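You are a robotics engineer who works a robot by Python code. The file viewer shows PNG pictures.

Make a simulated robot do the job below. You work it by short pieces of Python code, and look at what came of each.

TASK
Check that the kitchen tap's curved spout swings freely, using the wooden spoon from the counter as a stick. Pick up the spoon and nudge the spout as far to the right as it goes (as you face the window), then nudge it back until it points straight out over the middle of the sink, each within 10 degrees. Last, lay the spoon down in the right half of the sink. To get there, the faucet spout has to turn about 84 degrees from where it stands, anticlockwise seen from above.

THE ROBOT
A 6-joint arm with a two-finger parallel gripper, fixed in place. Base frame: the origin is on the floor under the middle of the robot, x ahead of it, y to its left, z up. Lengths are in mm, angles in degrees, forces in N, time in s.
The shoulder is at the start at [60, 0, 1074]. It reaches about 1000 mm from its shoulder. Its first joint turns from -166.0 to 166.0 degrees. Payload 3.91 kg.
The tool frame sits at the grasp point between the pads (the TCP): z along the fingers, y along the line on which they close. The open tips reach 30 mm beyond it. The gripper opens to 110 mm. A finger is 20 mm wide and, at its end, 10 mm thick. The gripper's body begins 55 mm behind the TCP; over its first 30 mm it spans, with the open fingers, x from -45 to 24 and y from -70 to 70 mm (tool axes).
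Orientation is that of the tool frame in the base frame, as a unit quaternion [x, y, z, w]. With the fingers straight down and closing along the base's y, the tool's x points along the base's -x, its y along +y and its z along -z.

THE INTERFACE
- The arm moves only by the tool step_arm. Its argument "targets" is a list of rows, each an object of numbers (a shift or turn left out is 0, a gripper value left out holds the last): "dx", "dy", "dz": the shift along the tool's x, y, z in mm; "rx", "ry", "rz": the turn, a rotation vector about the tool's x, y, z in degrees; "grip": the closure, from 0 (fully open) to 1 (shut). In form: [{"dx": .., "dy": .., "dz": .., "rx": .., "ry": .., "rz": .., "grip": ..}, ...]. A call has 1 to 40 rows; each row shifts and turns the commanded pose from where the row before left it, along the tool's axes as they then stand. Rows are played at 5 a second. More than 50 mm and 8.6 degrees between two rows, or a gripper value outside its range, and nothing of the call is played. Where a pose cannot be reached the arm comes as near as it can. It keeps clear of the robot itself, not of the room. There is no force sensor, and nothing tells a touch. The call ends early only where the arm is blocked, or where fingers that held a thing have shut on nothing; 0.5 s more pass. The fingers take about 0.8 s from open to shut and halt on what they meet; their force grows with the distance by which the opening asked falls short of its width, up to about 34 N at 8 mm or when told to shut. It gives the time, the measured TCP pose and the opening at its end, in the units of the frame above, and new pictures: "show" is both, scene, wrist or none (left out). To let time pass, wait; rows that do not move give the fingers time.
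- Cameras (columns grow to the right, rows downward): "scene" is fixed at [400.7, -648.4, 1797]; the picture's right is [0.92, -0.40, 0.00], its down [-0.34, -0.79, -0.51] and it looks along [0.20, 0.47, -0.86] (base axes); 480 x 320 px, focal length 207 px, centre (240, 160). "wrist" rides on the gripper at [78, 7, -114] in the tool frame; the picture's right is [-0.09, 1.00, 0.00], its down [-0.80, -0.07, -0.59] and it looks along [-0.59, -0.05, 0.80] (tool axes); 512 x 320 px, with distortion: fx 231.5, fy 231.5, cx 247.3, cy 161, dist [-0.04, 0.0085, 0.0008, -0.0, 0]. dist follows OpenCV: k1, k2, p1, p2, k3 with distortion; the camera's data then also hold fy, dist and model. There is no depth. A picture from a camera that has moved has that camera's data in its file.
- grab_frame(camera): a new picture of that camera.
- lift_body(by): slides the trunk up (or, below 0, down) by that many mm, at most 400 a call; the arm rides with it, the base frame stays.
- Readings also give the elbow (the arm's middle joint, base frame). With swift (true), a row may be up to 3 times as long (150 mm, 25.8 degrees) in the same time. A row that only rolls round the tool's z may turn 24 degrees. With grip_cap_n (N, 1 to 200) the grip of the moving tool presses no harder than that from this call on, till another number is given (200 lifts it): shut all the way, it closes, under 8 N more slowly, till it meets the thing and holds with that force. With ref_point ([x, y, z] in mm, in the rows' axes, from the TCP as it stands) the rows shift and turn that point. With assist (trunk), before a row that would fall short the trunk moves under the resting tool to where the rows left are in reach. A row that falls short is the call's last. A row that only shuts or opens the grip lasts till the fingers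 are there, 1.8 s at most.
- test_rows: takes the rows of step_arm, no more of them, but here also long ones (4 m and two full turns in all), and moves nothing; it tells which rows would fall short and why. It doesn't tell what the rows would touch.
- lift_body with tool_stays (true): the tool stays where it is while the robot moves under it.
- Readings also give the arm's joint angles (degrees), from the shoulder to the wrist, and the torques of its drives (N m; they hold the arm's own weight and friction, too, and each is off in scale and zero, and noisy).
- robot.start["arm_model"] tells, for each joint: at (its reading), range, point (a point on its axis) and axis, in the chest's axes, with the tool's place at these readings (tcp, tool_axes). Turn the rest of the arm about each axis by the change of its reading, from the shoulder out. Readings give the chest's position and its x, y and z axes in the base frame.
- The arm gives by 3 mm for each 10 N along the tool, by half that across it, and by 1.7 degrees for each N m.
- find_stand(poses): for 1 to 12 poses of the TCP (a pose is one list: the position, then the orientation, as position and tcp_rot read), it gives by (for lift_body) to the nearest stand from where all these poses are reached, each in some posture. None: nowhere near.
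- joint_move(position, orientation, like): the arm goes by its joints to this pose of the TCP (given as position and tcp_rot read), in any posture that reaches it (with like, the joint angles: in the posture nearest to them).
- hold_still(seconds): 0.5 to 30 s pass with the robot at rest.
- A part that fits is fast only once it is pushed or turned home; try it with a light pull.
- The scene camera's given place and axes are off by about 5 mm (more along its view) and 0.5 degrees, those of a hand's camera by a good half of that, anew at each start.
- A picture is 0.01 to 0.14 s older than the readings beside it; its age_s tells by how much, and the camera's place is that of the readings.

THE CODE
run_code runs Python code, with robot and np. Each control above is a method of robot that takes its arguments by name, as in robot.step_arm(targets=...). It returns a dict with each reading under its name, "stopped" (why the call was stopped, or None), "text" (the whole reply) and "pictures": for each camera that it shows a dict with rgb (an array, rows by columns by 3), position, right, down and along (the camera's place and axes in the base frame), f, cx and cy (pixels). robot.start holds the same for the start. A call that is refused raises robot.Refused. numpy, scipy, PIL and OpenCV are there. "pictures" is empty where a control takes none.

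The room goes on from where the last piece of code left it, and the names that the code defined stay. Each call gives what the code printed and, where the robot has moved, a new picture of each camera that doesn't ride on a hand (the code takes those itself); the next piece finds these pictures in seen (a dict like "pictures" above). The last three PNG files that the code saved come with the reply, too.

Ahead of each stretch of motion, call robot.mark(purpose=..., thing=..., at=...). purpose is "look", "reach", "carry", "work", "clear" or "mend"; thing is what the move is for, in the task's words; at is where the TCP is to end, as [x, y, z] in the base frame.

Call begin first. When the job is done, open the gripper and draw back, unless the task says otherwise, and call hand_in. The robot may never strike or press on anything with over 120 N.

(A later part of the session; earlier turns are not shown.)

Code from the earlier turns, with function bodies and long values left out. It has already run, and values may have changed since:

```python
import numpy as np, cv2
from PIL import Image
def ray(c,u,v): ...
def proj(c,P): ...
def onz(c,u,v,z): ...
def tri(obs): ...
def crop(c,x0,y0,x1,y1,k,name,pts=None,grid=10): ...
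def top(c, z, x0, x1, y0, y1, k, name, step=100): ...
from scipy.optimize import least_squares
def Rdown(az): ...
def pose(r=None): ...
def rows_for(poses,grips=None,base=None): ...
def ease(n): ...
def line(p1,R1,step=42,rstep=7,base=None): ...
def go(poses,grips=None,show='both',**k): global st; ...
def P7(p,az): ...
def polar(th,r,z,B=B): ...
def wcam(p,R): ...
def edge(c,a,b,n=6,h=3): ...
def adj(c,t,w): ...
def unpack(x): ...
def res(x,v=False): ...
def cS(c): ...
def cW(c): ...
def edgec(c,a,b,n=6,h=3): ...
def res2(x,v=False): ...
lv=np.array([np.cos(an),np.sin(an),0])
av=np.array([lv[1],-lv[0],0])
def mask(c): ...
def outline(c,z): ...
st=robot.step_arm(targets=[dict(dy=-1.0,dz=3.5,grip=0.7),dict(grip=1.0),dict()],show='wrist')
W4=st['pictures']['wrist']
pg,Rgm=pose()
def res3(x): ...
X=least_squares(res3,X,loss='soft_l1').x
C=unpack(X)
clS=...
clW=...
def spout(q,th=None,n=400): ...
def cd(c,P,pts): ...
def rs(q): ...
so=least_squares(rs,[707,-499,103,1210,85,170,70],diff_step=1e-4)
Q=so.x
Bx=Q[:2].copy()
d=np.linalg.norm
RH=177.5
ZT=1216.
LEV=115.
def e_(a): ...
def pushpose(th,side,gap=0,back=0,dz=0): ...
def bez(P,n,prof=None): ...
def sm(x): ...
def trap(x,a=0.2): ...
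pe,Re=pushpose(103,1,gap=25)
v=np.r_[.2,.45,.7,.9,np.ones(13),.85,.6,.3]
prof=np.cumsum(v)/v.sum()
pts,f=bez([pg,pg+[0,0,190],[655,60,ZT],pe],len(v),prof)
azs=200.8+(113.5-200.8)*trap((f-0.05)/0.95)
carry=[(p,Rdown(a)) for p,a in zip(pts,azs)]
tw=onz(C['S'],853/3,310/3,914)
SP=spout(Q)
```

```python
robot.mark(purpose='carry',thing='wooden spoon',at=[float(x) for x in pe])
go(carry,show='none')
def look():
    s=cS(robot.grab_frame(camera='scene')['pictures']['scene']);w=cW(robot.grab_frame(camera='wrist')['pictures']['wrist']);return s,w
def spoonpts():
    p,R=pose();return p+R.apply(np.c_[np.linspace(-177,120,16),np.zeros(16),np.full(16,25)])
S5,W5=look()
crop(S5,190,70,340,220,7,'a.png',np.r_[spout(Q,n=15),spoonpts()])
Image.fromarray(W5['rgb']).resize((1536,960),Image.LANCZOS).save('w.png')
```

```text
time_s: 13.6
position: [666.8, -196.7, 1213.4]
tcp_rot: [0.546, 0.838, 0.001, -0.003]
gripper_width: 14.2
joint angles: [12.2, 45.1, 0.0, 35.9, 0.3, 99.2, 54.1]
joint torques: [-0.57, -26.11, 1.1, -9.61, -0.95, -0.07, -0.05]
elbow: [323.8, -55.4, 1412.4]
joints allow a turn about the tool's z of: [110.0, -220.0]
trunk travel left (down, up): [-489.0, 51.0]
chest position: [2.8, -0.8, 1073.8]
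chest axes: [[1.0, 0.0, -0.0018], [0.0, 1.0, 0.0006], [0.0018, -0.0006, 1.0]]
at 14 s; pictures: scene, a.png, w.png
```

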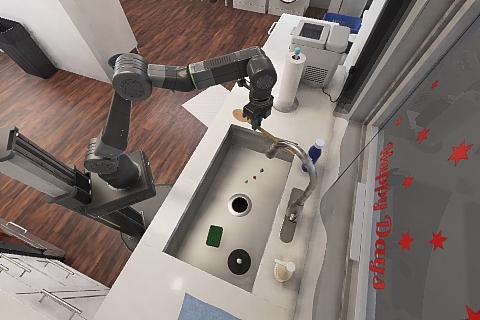

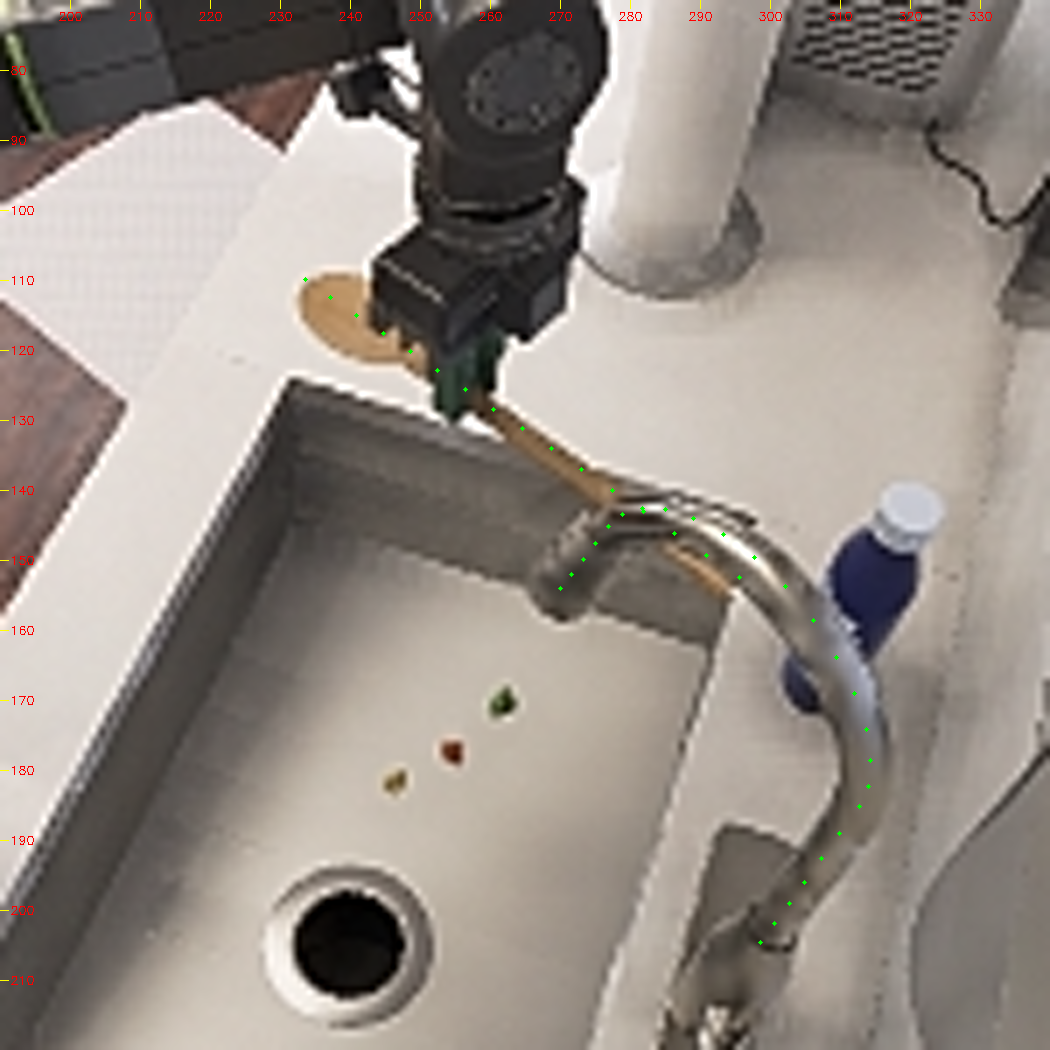

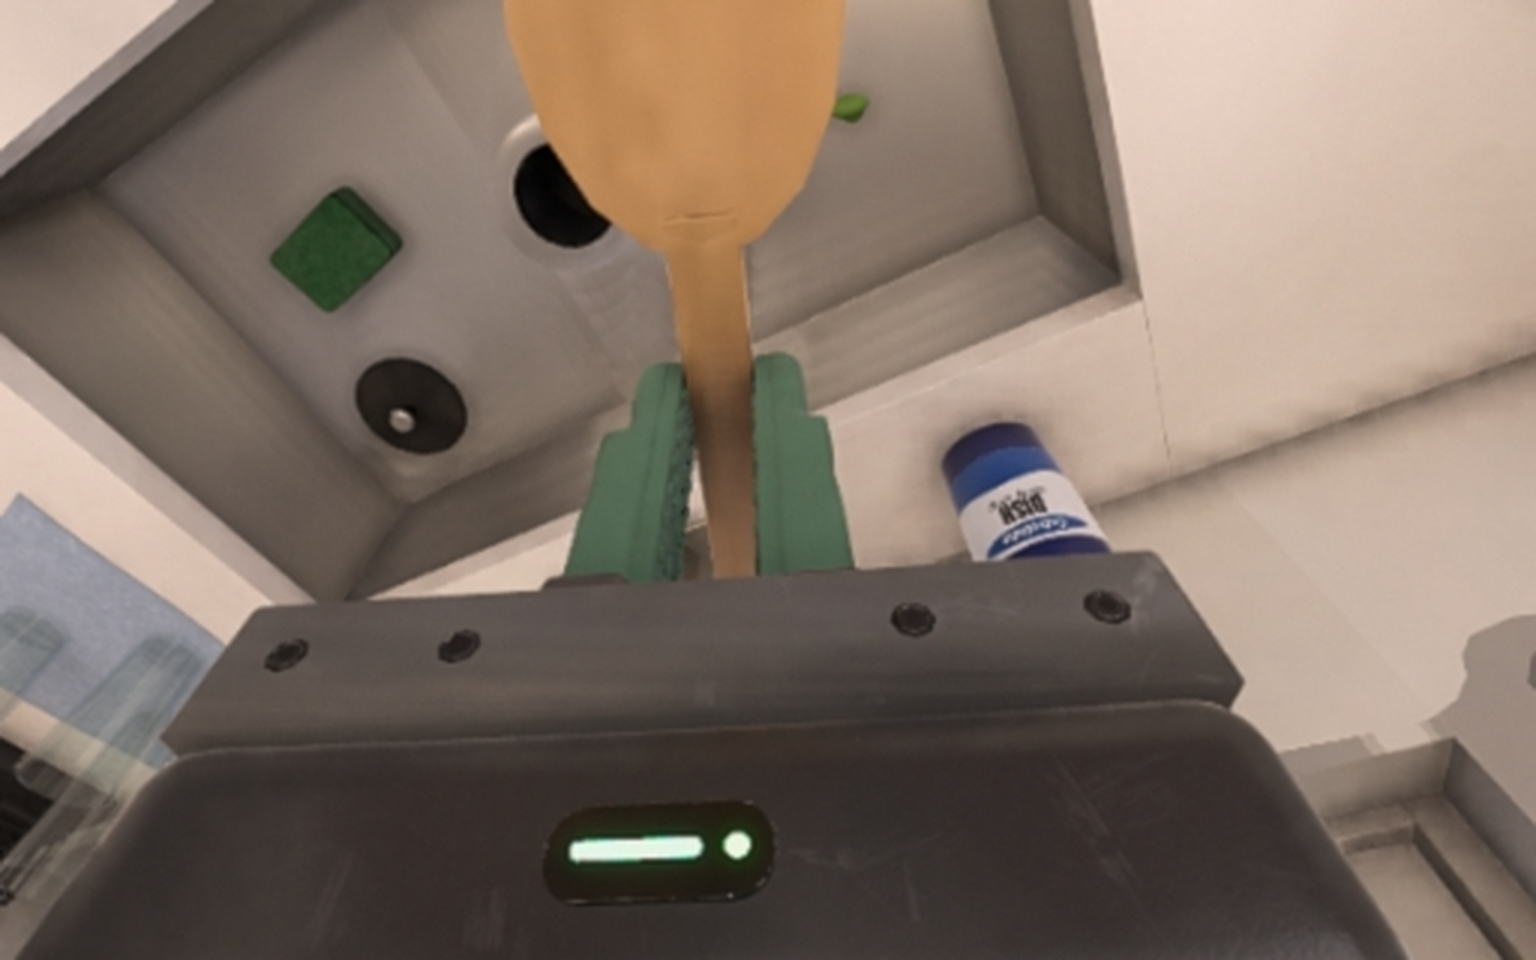

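```python
robot.mark(purpose='work',thing='faucet spout',at=[float(x) for x in pushpose(187,1)[0]])
cmd=carry[-1]
def goc(ps,grips=None,**k):
    global st,cmd
    st=robot.step_arm(targets=rows_for(ps,grips,base=cmd),**k);cmd=ps[-1];print(st['text'])
    p,R=pose();print('err',p-cmd[0],(cmd[1].inv()*R).as_rotvec(degrees=True))
ps=[pushpose(103,1,g) for g in (19,11,4)]+[pushpose(t,1) for t in (103.7,105.7,108,111,114,117,120,123,125.5,127)]
goc(ps)
S6,W6=look()
crop(S6,190,80,340,230,7,'a.png',np.r_[spout(Q,127,n=15),spoonpts()])
Image.fromarray(W6['rgb']).resize((1536,960),Image.LANCZOS).save('w.png')
```

```text
time_s: 17.3
position: [541.1, -249.8, 1213.8]
tcp_rot: [0.413, 0.911, 0.002, -0.002]
gripper_width: 14.2
joint angles: [20.6, 30.6, 0.0, 59.4, 0.2, 90.0, 28.2]
joint torques: [-0.39, -19.62, 1.0, -9.59, -0.98, 0.13, 0.12]
elbow: [222.6, -62.3, 1467.8]
joints allow a turn about the tool's z of: [140.0, -200.0]
trunk travel left (down, up): [-489.0, 51.0]
chest position: [1.0, -0.4, 1073.2]
chest axes: [[1.0, -0.0001, -0.0011], [0.0001, 1.0, 0.0006], [0.0011, -0.0006, 1.0]]
err [-1.1  0.6 -2.2] [-0.1  0.3  0.3]
at 17 s; pictures: scene, a.png, w.png
```

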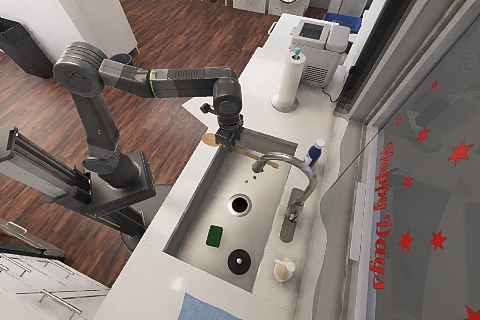

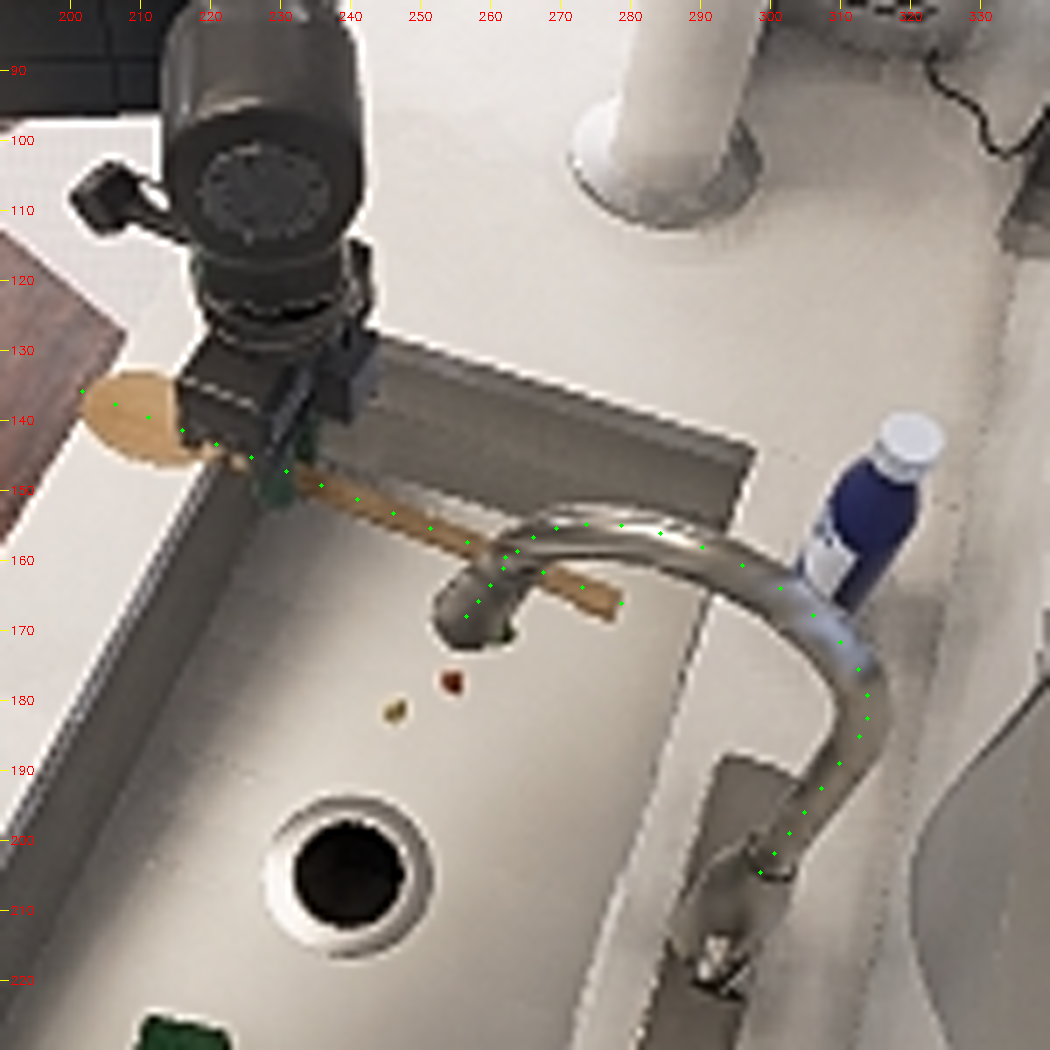

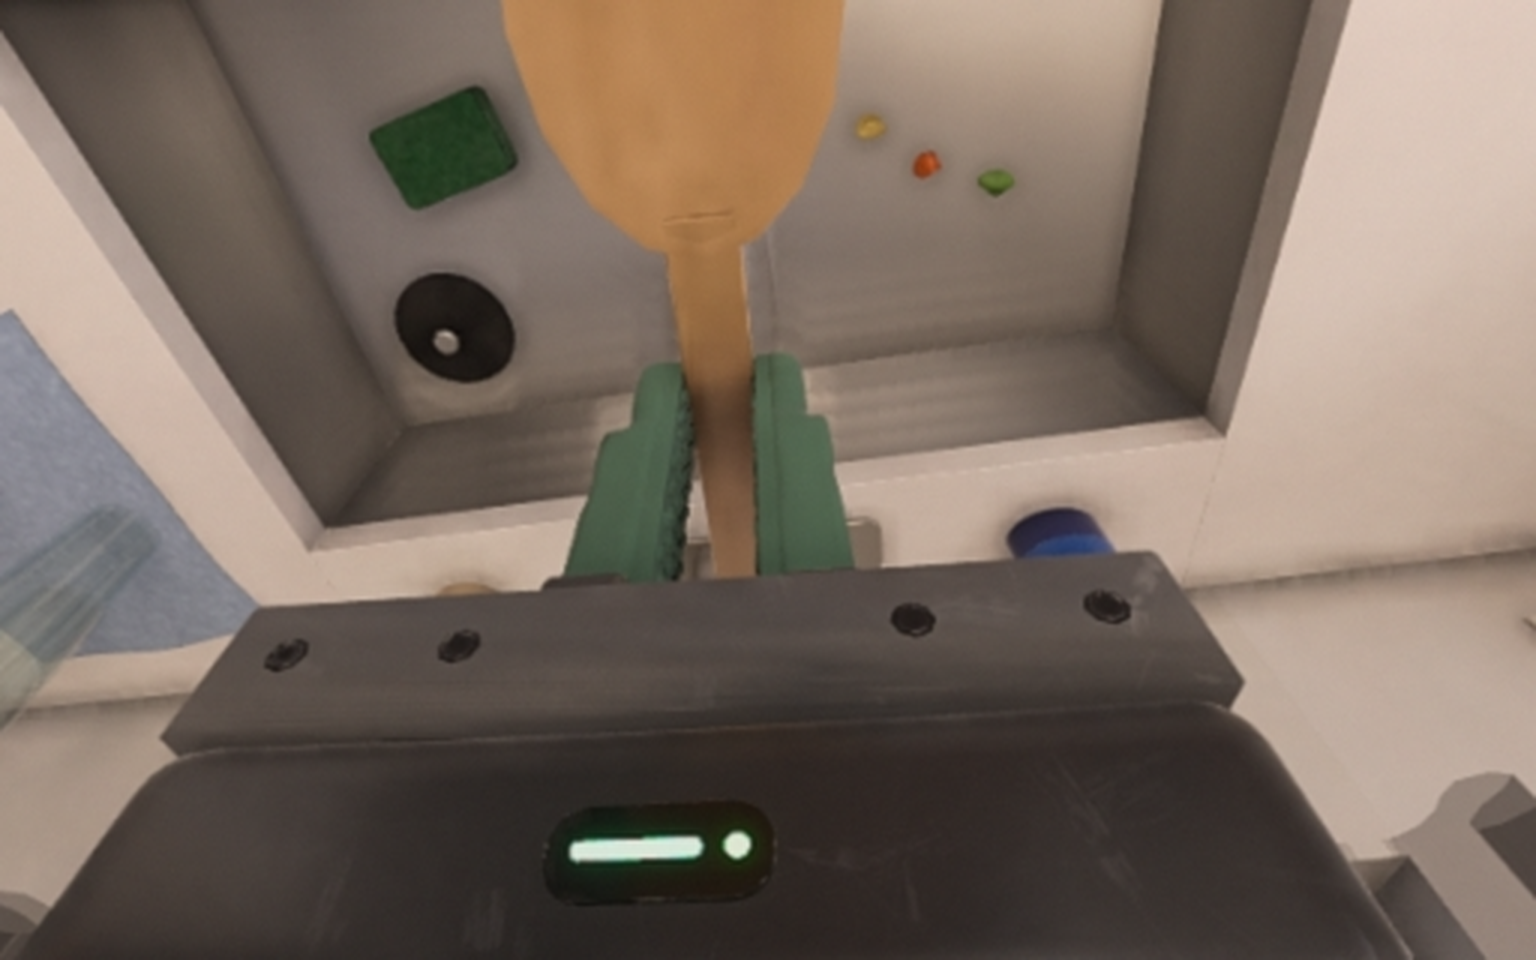

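```python
ths=127+(184-127)*ease(19)
goc([pushpose(t,1) for t in ths])
S7,W7=look()
crop(S7,170,120,340,270,6,'a.png',np.r_[spout(Q,184,n=15),spoonpts()])
Image.fromarray(W7['rgb']).resize((1536,960),Image.LANCZOS).save('w.png')
```

```text
time_s: 22.0
position: [416.6, -470.5, 1212.7]
tcp_rot: [0.054, 0.999, 0.002, -0.001]
gripper_width: 14.2
joint angles: [46.5, 37.6, 0.0, 48.6, 0.2, 94.0, -40.4]
joint torques: [-0.85, -22.52, 1.12, -9.68, -1.05, -0.26, 0.1]
elbow: [212.3, -162.3, 1445.1]
joints allow a turn about the tool's z of: [210.0, -130.0]
trunk travel left (down, up): [-489.0, 51.0]
chest position: [0.9, -1.4, 1073.1]
chest axes: [[1.0, 0.0, -0.0008], [0.0, 1.0, 0.0014], [0.0008, -0.0014, 1.0]]
err [-1.5  0.6 -3.3] [-0.2  0.1  0.4]
at 22 s; pictures: scene, a.png, w.png
```

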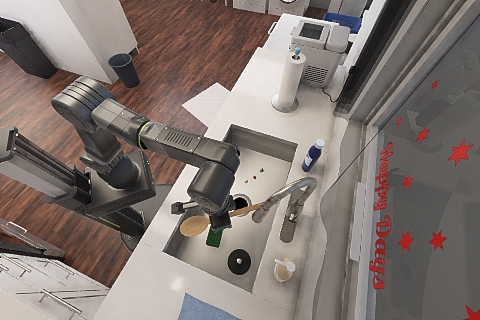

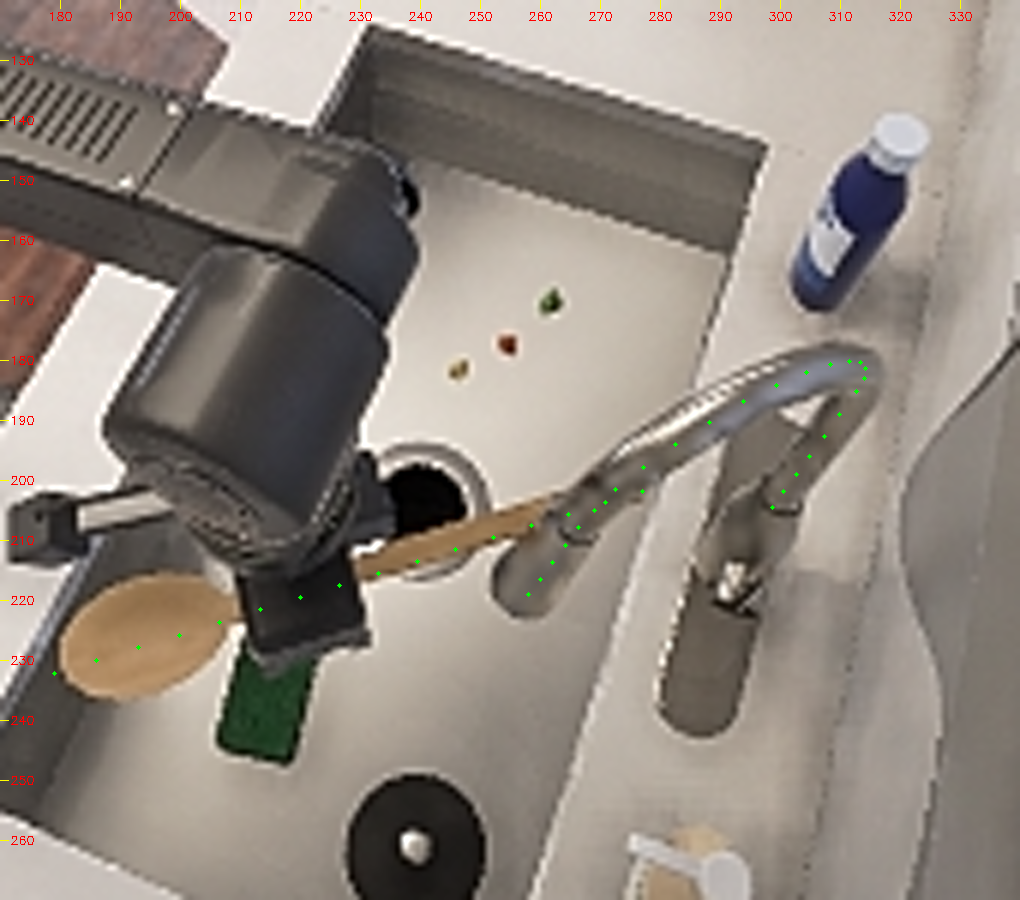

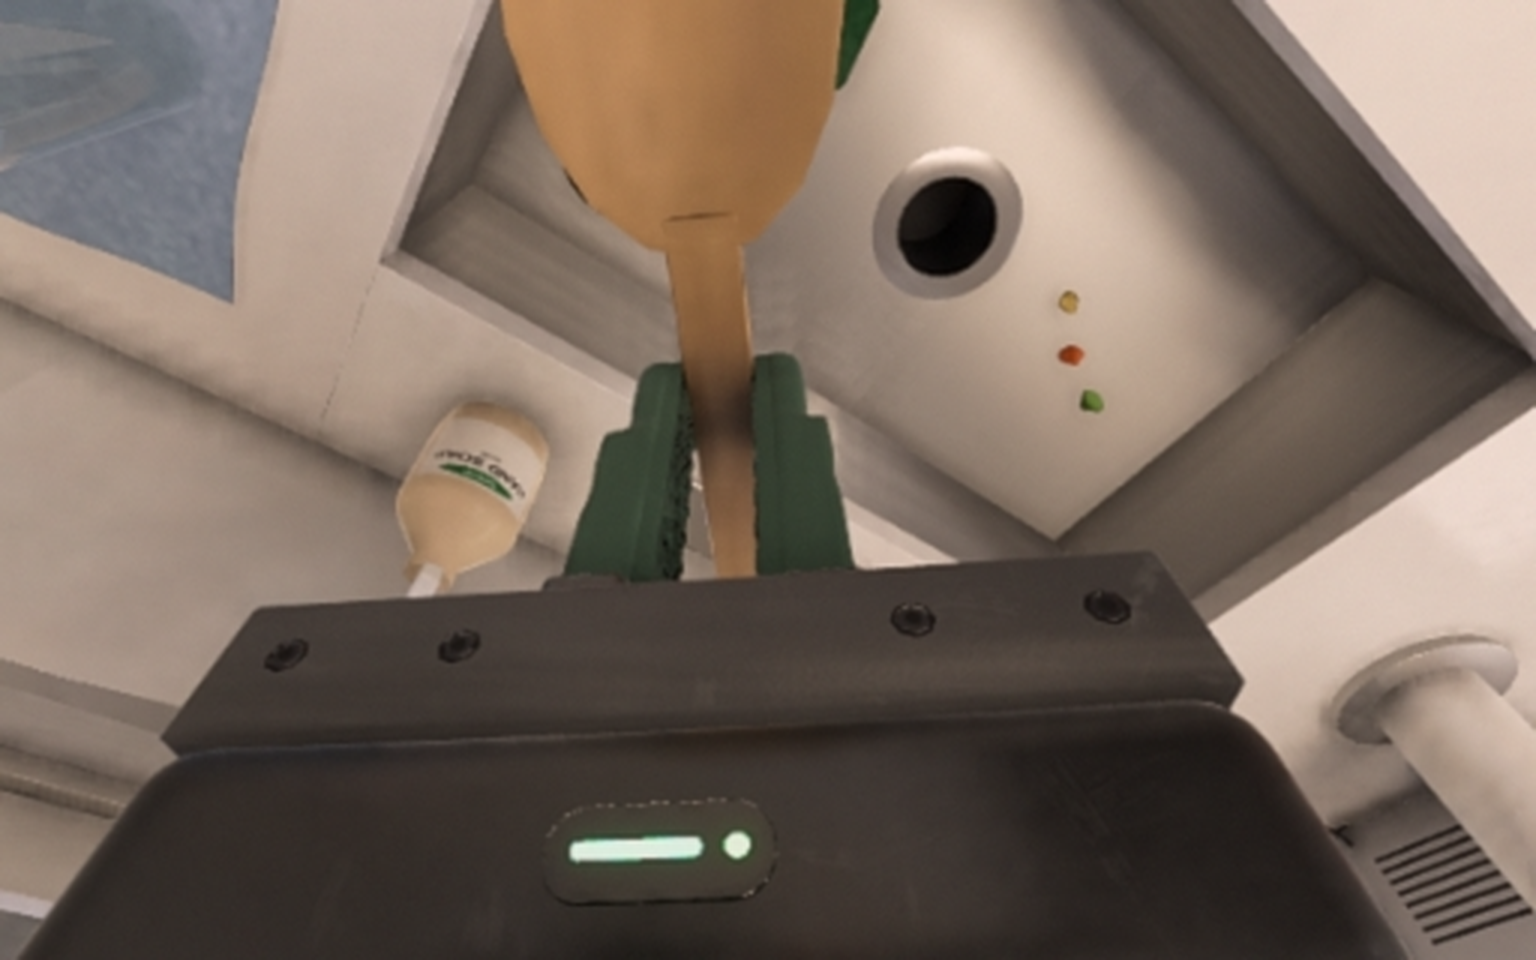

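```python
for seg in ([185.5,187,188.3],[189.3,190.3],[191.3,192.3]):
    goc([pushpose(t,1) for t in seg]);thc=seg[-1]
    if abs(st['joint torques'][-1])>0.22 or st['gripper_width']>14.5:break
S8,W8=look()
crop(S8,170,120,340,270,6,'a.png',np.r_[spout(Q,thc,n=15),spoonpts()])
Image.fromarray(W8['rgb']).resize((1536,960),Image.LANCZOS).save('w.png');print(thc)
```

```text
time_s: 23.1
position: [417.3, -489.4, 1212.7]
tcp_rot: [0.022, 1.0, 0.002, -0.002]
gripper_width: 14.2
joint angles: [47.6, 40.0, 0.0, 44.8, -0.1, 95.5, -45.1]
joint torques: [0.34, -23.34, 1.12, -9.83, -0.99, -0.11, 0.13]
elbow: [222.2, -175.5, 1435.9]
joints allow a turn about the tool's z of: [210.0, -120.0]
trunk travel left (down, up): [-489.0, 51.0]
chest position: [1.0, -1.5, 1073.1]
chest axes: [[1.0, 0.0, -0.0009], [0.0, 1.0, 0.0015], [0.0009, -0.0015, 1.0]]
err [-0.5  1.3 -3.3] [-0.2  0.2 -0. ]
time_s: 23.7
position: [418.1, -498.9, 1212.3]
tcp_rot: [0.008, 1.0, 0.003, 0.0]
gripper_width: 14.2
joint angles: [48.3, 40.9, 0.0, 43.2, 0.2, 96.0, -47.2]
joint torques: [-0.14, -24.26, 1.14, -9.38, -1.21, -0.26, 0.22]
elbow: [222.0, -181.7, 1431.2]
joints allow a turn about the tool's z of: [220.0, -120.0]
trunk travel left (down, up): [-489.0, 51.0]
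chest position: [1.1, -1.6, 1073.1]
chest axes: [[1.0, 0.0, -0.0009], [0.0, 1.0, 0.0016], [0.0009, -0.0016, 1.0]]
err [ 0.1  1.  -3.7] [-0.3  0.  -0.1]
time_s: 24.5
position: [417.1, -506.2, 1211.3]
tcp_rot: [-0.004, 1.0, 0.002, -0.002]
gripper_width: 14.2
joint angles: [48.8, 42.2, 0.0, 41.1, 0.0, 96.9, -49.1]
joint torques: [0.32, -24.15, 1.06, -9.68, -0.99, -0.22, 0.1]
elbow: [226.2, -191.3, 1425.5]
joints allow a turn about the tool's z of: [220.0, -120.0]
trunk travel left (down, up): [-489.0, 51.0]
chest position: [1.0, -1.5, 1073.1]
chest axes: [[1.0, 0.0, -0.0008], [0.0, 1.0, 0.0014], [0.0008, -0.0014, 1.0]]
err [-1.5  2.7 -4.7] [-0.2  0.2  0. ]
192.3
at 25 s; pictures: scene, a.png, w.png
```

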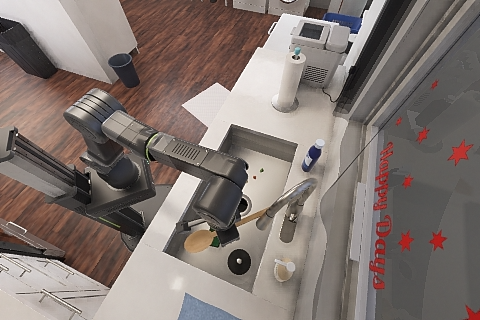

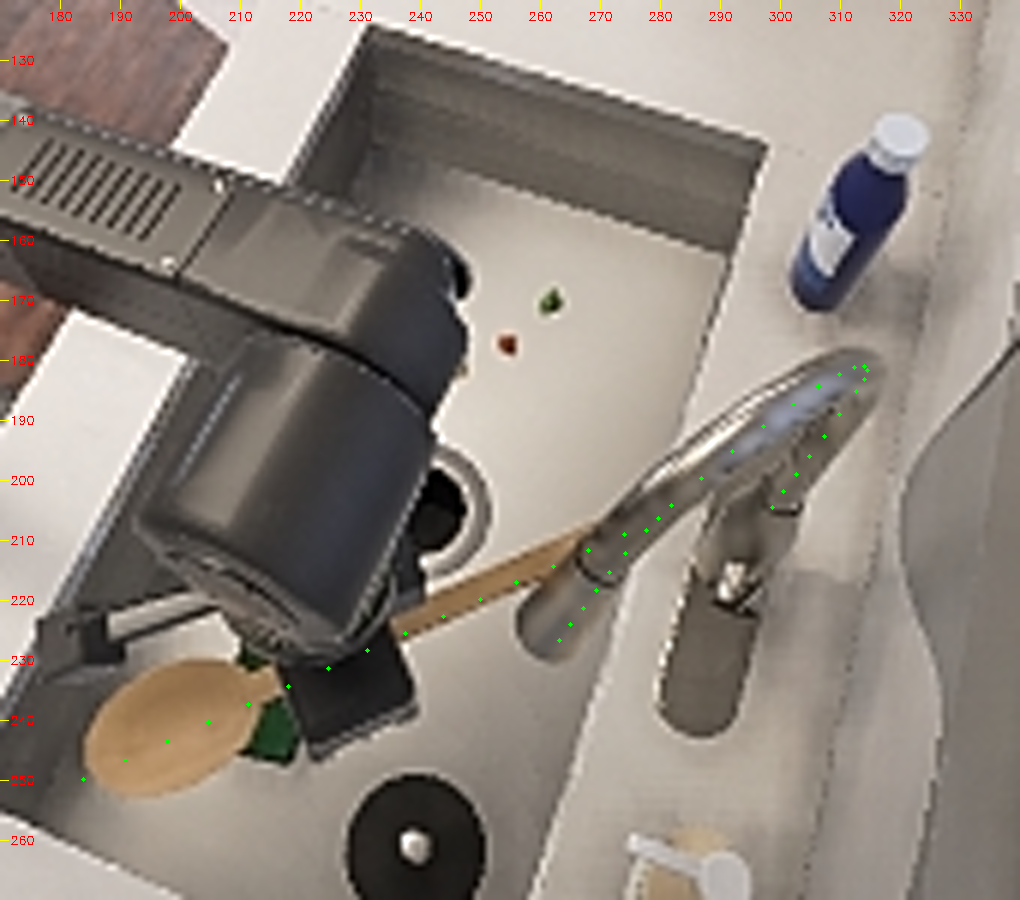

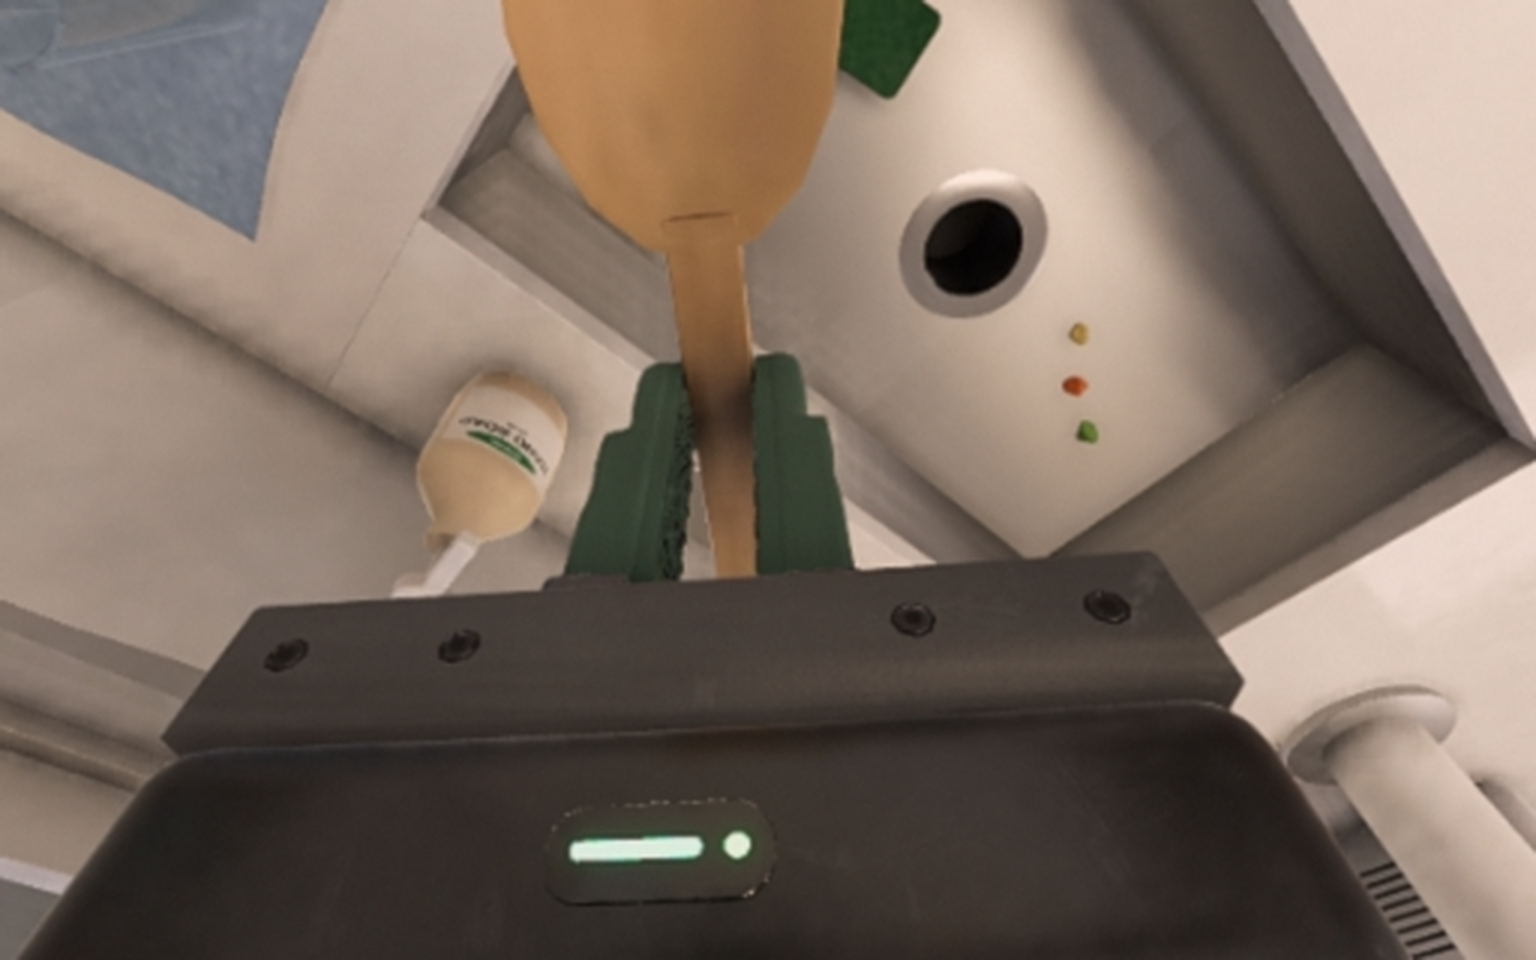

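```python
def bearing(c,u,v,z=1159.2):
    p=onz(c,u,v,z);d=p[:2]-Bx;return round(np.degrees(np.arctan2(d[1],d[0]))%360,1),round(np.linalg.norm(d),1)
print(bearing(S6,256.8,168),bearing(S7,257.0,217.9),bearing(S8,261.5,224.9))
print('ring',bearing(S7,266.3,206.6,1232),bearing(S8,270.0,213.8,1232))
crop(S7,240,170,325,240,11,'a.png');crop(S8,240,170,325,240,11,'b.png')
```

```text
(np.float64(126.9), np.float64(184.9)) (np.float64(182.6), np.float64(186.5)) (np.float64(190.1), np.float64(186.1))
ring (np.float64(182.3), np.float64(162.4)) (np.float64(190.0), np.float64(164.8))
at 25 s; pictures: a.png, b.png
```

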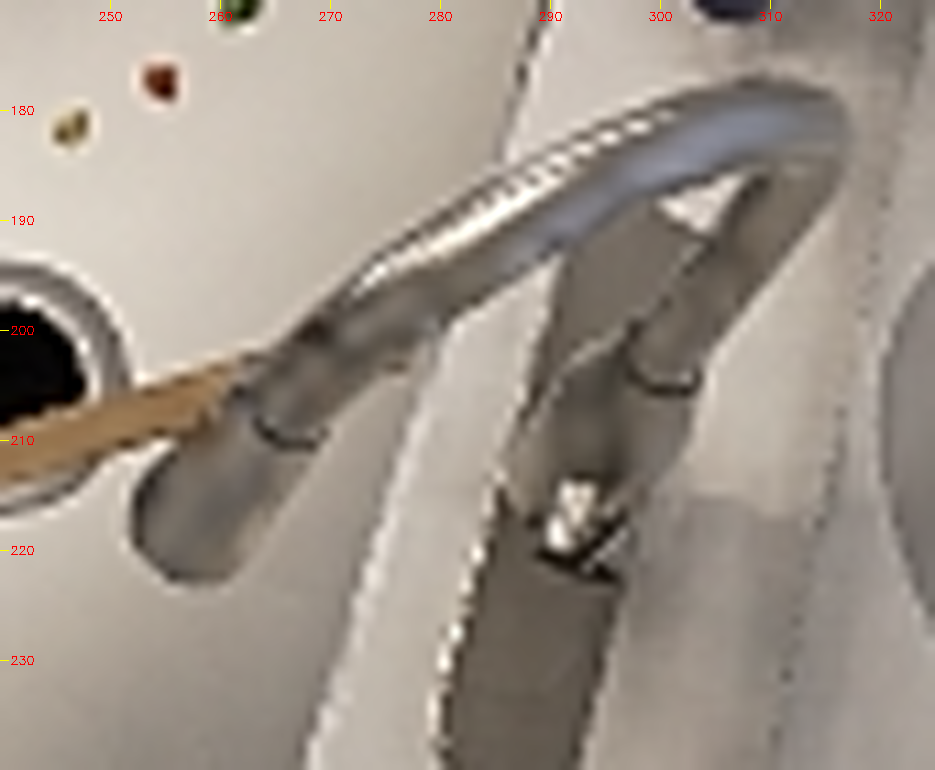

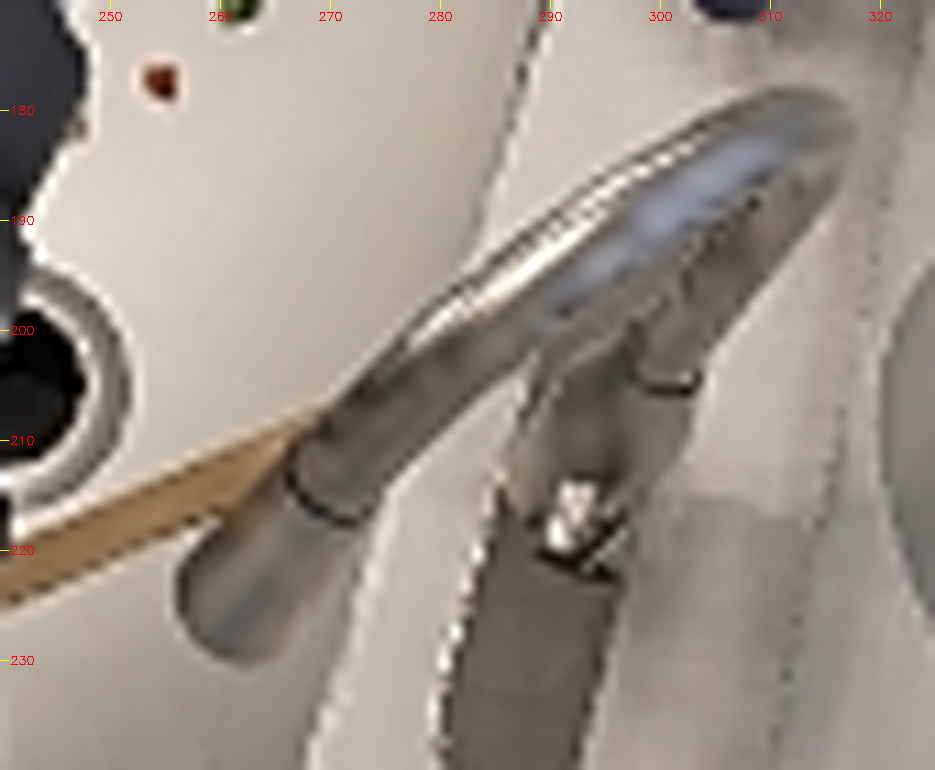

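```python
shots=[]
for seg in ([193.6,194.8],[196.1,197.3],[198.6,199.8]):
    goc([pushpose(t,1,dz=2) for t in seg]);thc=seg[-1];shots.append(look())
    if abs(st['joint torques'][-1])>0.3 or st['gripper_width']>14.5:break
S9,W9=shots[-1]
crop(S9,230,170,325,255,10,'a.png',np.r_[spout(Q,thc-2,n=15),spoonpts()])
Image.fromarray(np.hstack([cv2.resize(s['rgb'][190:250,245:295],None,fx=7,fy=7,interpolation=cv2.INTER_CUBIC) for s in [S8]+[x[0] for x in shots]])).save('b.png')
Image.fromarray(W9['rgb']).resize((1536,960),Image.LANCZOS).save('w.png');print(thc)
```

```text
time_s: 25.3
position: [418.6, -515.4, 1215.0]
tcp_rot: [-0.03, 1.0, 0.004, -0.003]
gripper_width: 14.5
joint angles: [49.3, 44.0, 0.0, 37.7, 0.1, 98.8, -52.8]
joint torques: [1.6, -24.33, 1.09, -11.25, -1.37, -1.73, 0.77]
elbow: [229.7, -198.5, 1416.4]
joints allow a turn about the tool's z of: [220.0, -120.0]
trunk travel left (down, up): [-489.0, 51.0]
chest position: [1.3, -0.8, 1073.3]
chest axes: [[1.0, 0.0002, -0.0005], [-0.0002, 1.0, 0.0008], [0.0005, -0.0008, 1.0]]
err [-1.1  4.8 -3. ] [-0.5  0.3 -1.1]
194.8
at 25 s; pictures: scene, a.png, b.png, w.png
```

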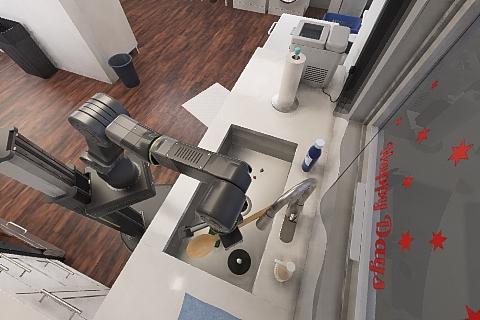

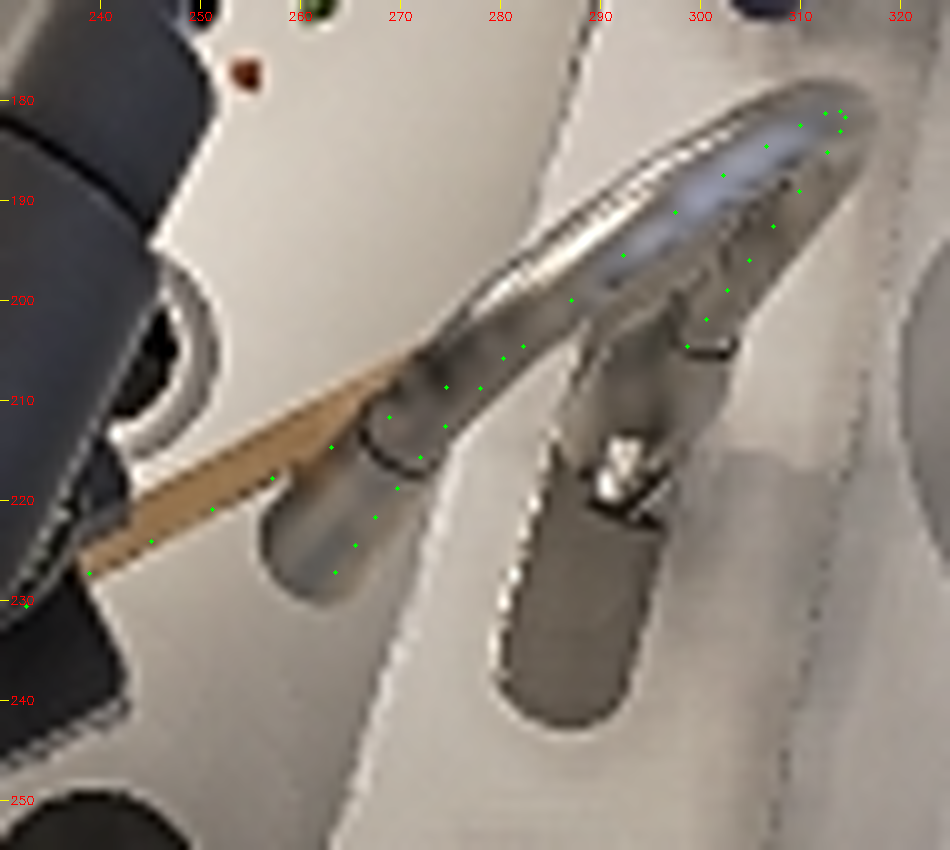

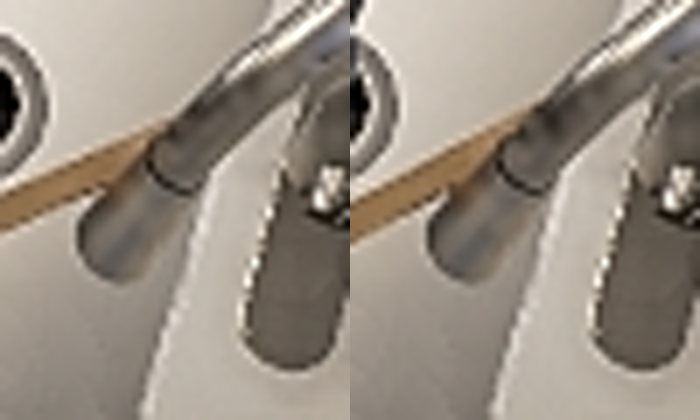

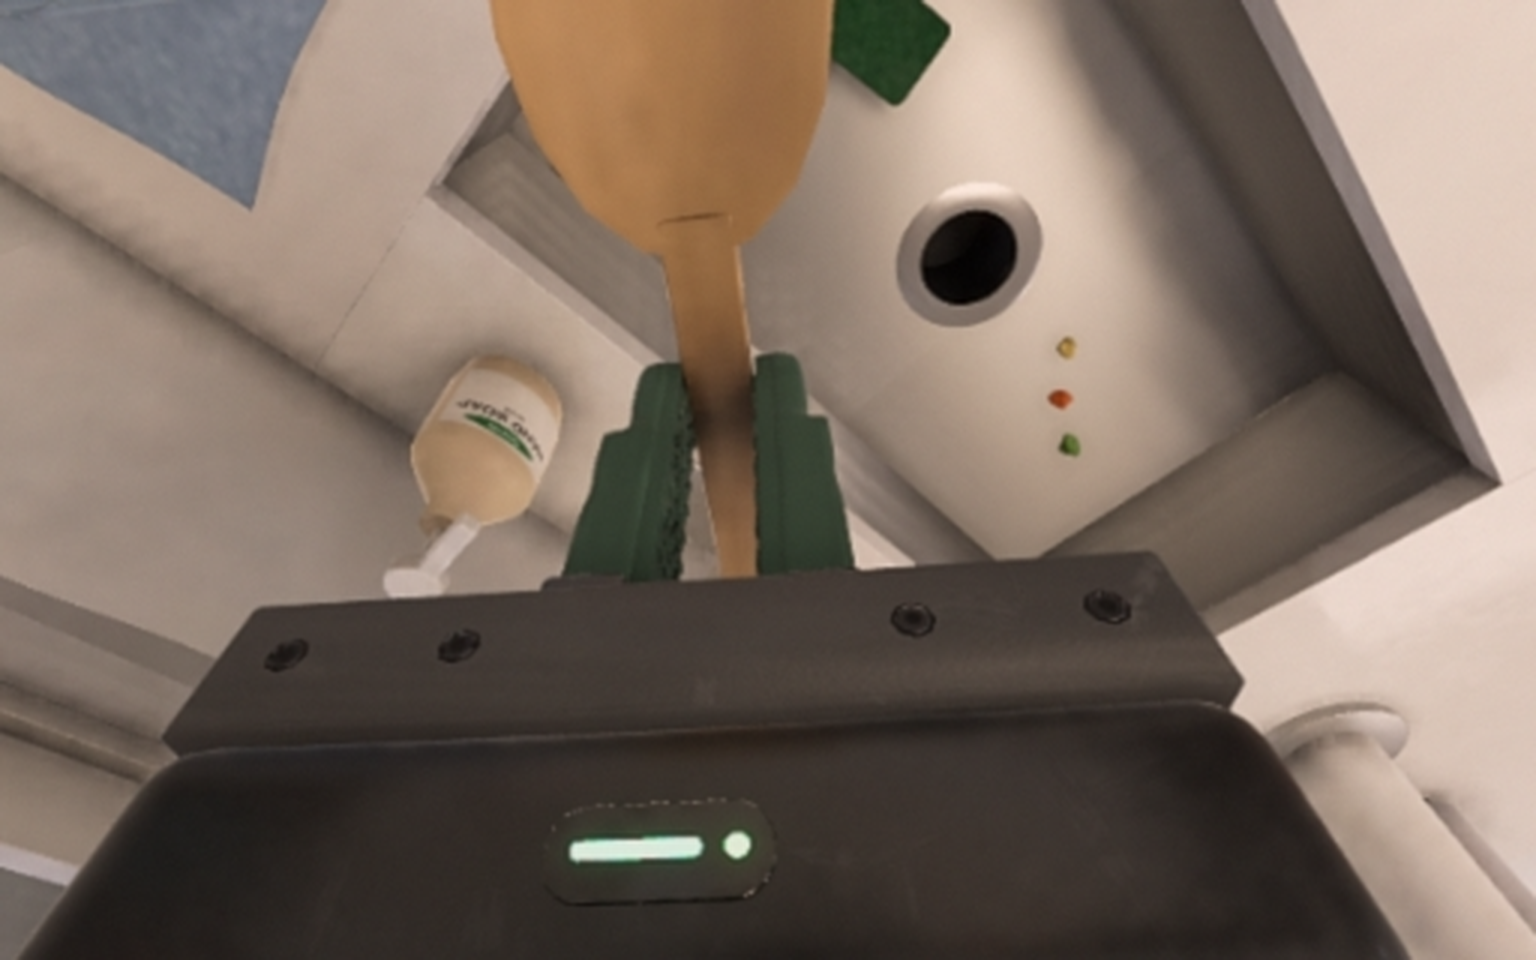

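```python
U=[(32,-3),(40,-17),(38,-38),(24,-56),(0,-63),(-24,-57),(-41,-39),(-46,-18),(-42,-3),(-35,0),(-28,0)]
ps=[pushpose(192,1,gap=s-24,dz=z+2) for s,z in U]
v=np.r_[.35,.55,.8,np.ones(15),.7,.45,.25];ths=192+(134-192)*np.cumsum(v)/v.sum()
ps+=[pushpose(t,-1,dz=2) for t in ths]
t=robot.test_rows(targets=rows_for(ps,base=cmd))['text'];print(t,len(ps))
if 'every row' in t:
    robot.mark(purpose='work',thing='faucet spout',at=[float(x) for x in ps[-1][0]])
    goc(ps)
    S10,W10=look()
    crop(S10,180,100,340,260,6,'a.png',np.r_[spout(Q,134.9,n=15),spoonpts()])
    Image.fromarray(W10['rgb']).resize((1536,960),Image.LANCZOS).save('w.png')
```

```text
every row is in reach 32
time_s: 32.2
position: [483.8, -302.3, 1215.6]
tcp_rot: [0.368, 0.93, 0.003, 0.0]
gripper_width: 14.3
joint angles: [28.6, 27.8, 0.0, 63.1, 0.3, 89.1, 14.7]
joint torques: [-1.87, -18.32, 1.12, -9.98, -0.61, -0.07, -0.15]
elbow: [198.2, -74.5, 1474.7]
joints allow a turn about the tool's z of: [150.0, -180.0]
trunk travel left (down, up): [-489.0, 51.0]
chest position: [1.6, -1.1, 1073.3]
chest axes: [[1.0, 0.0, -0.0008], [0.0, 1.0, 0.001], [0.0008, -0.001, 1.0]]
err [ 0.1  2.9 -2.4] [-0.3  0.1 -0.1]
at 32 s; pictures: scene, a.png, w.png
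```

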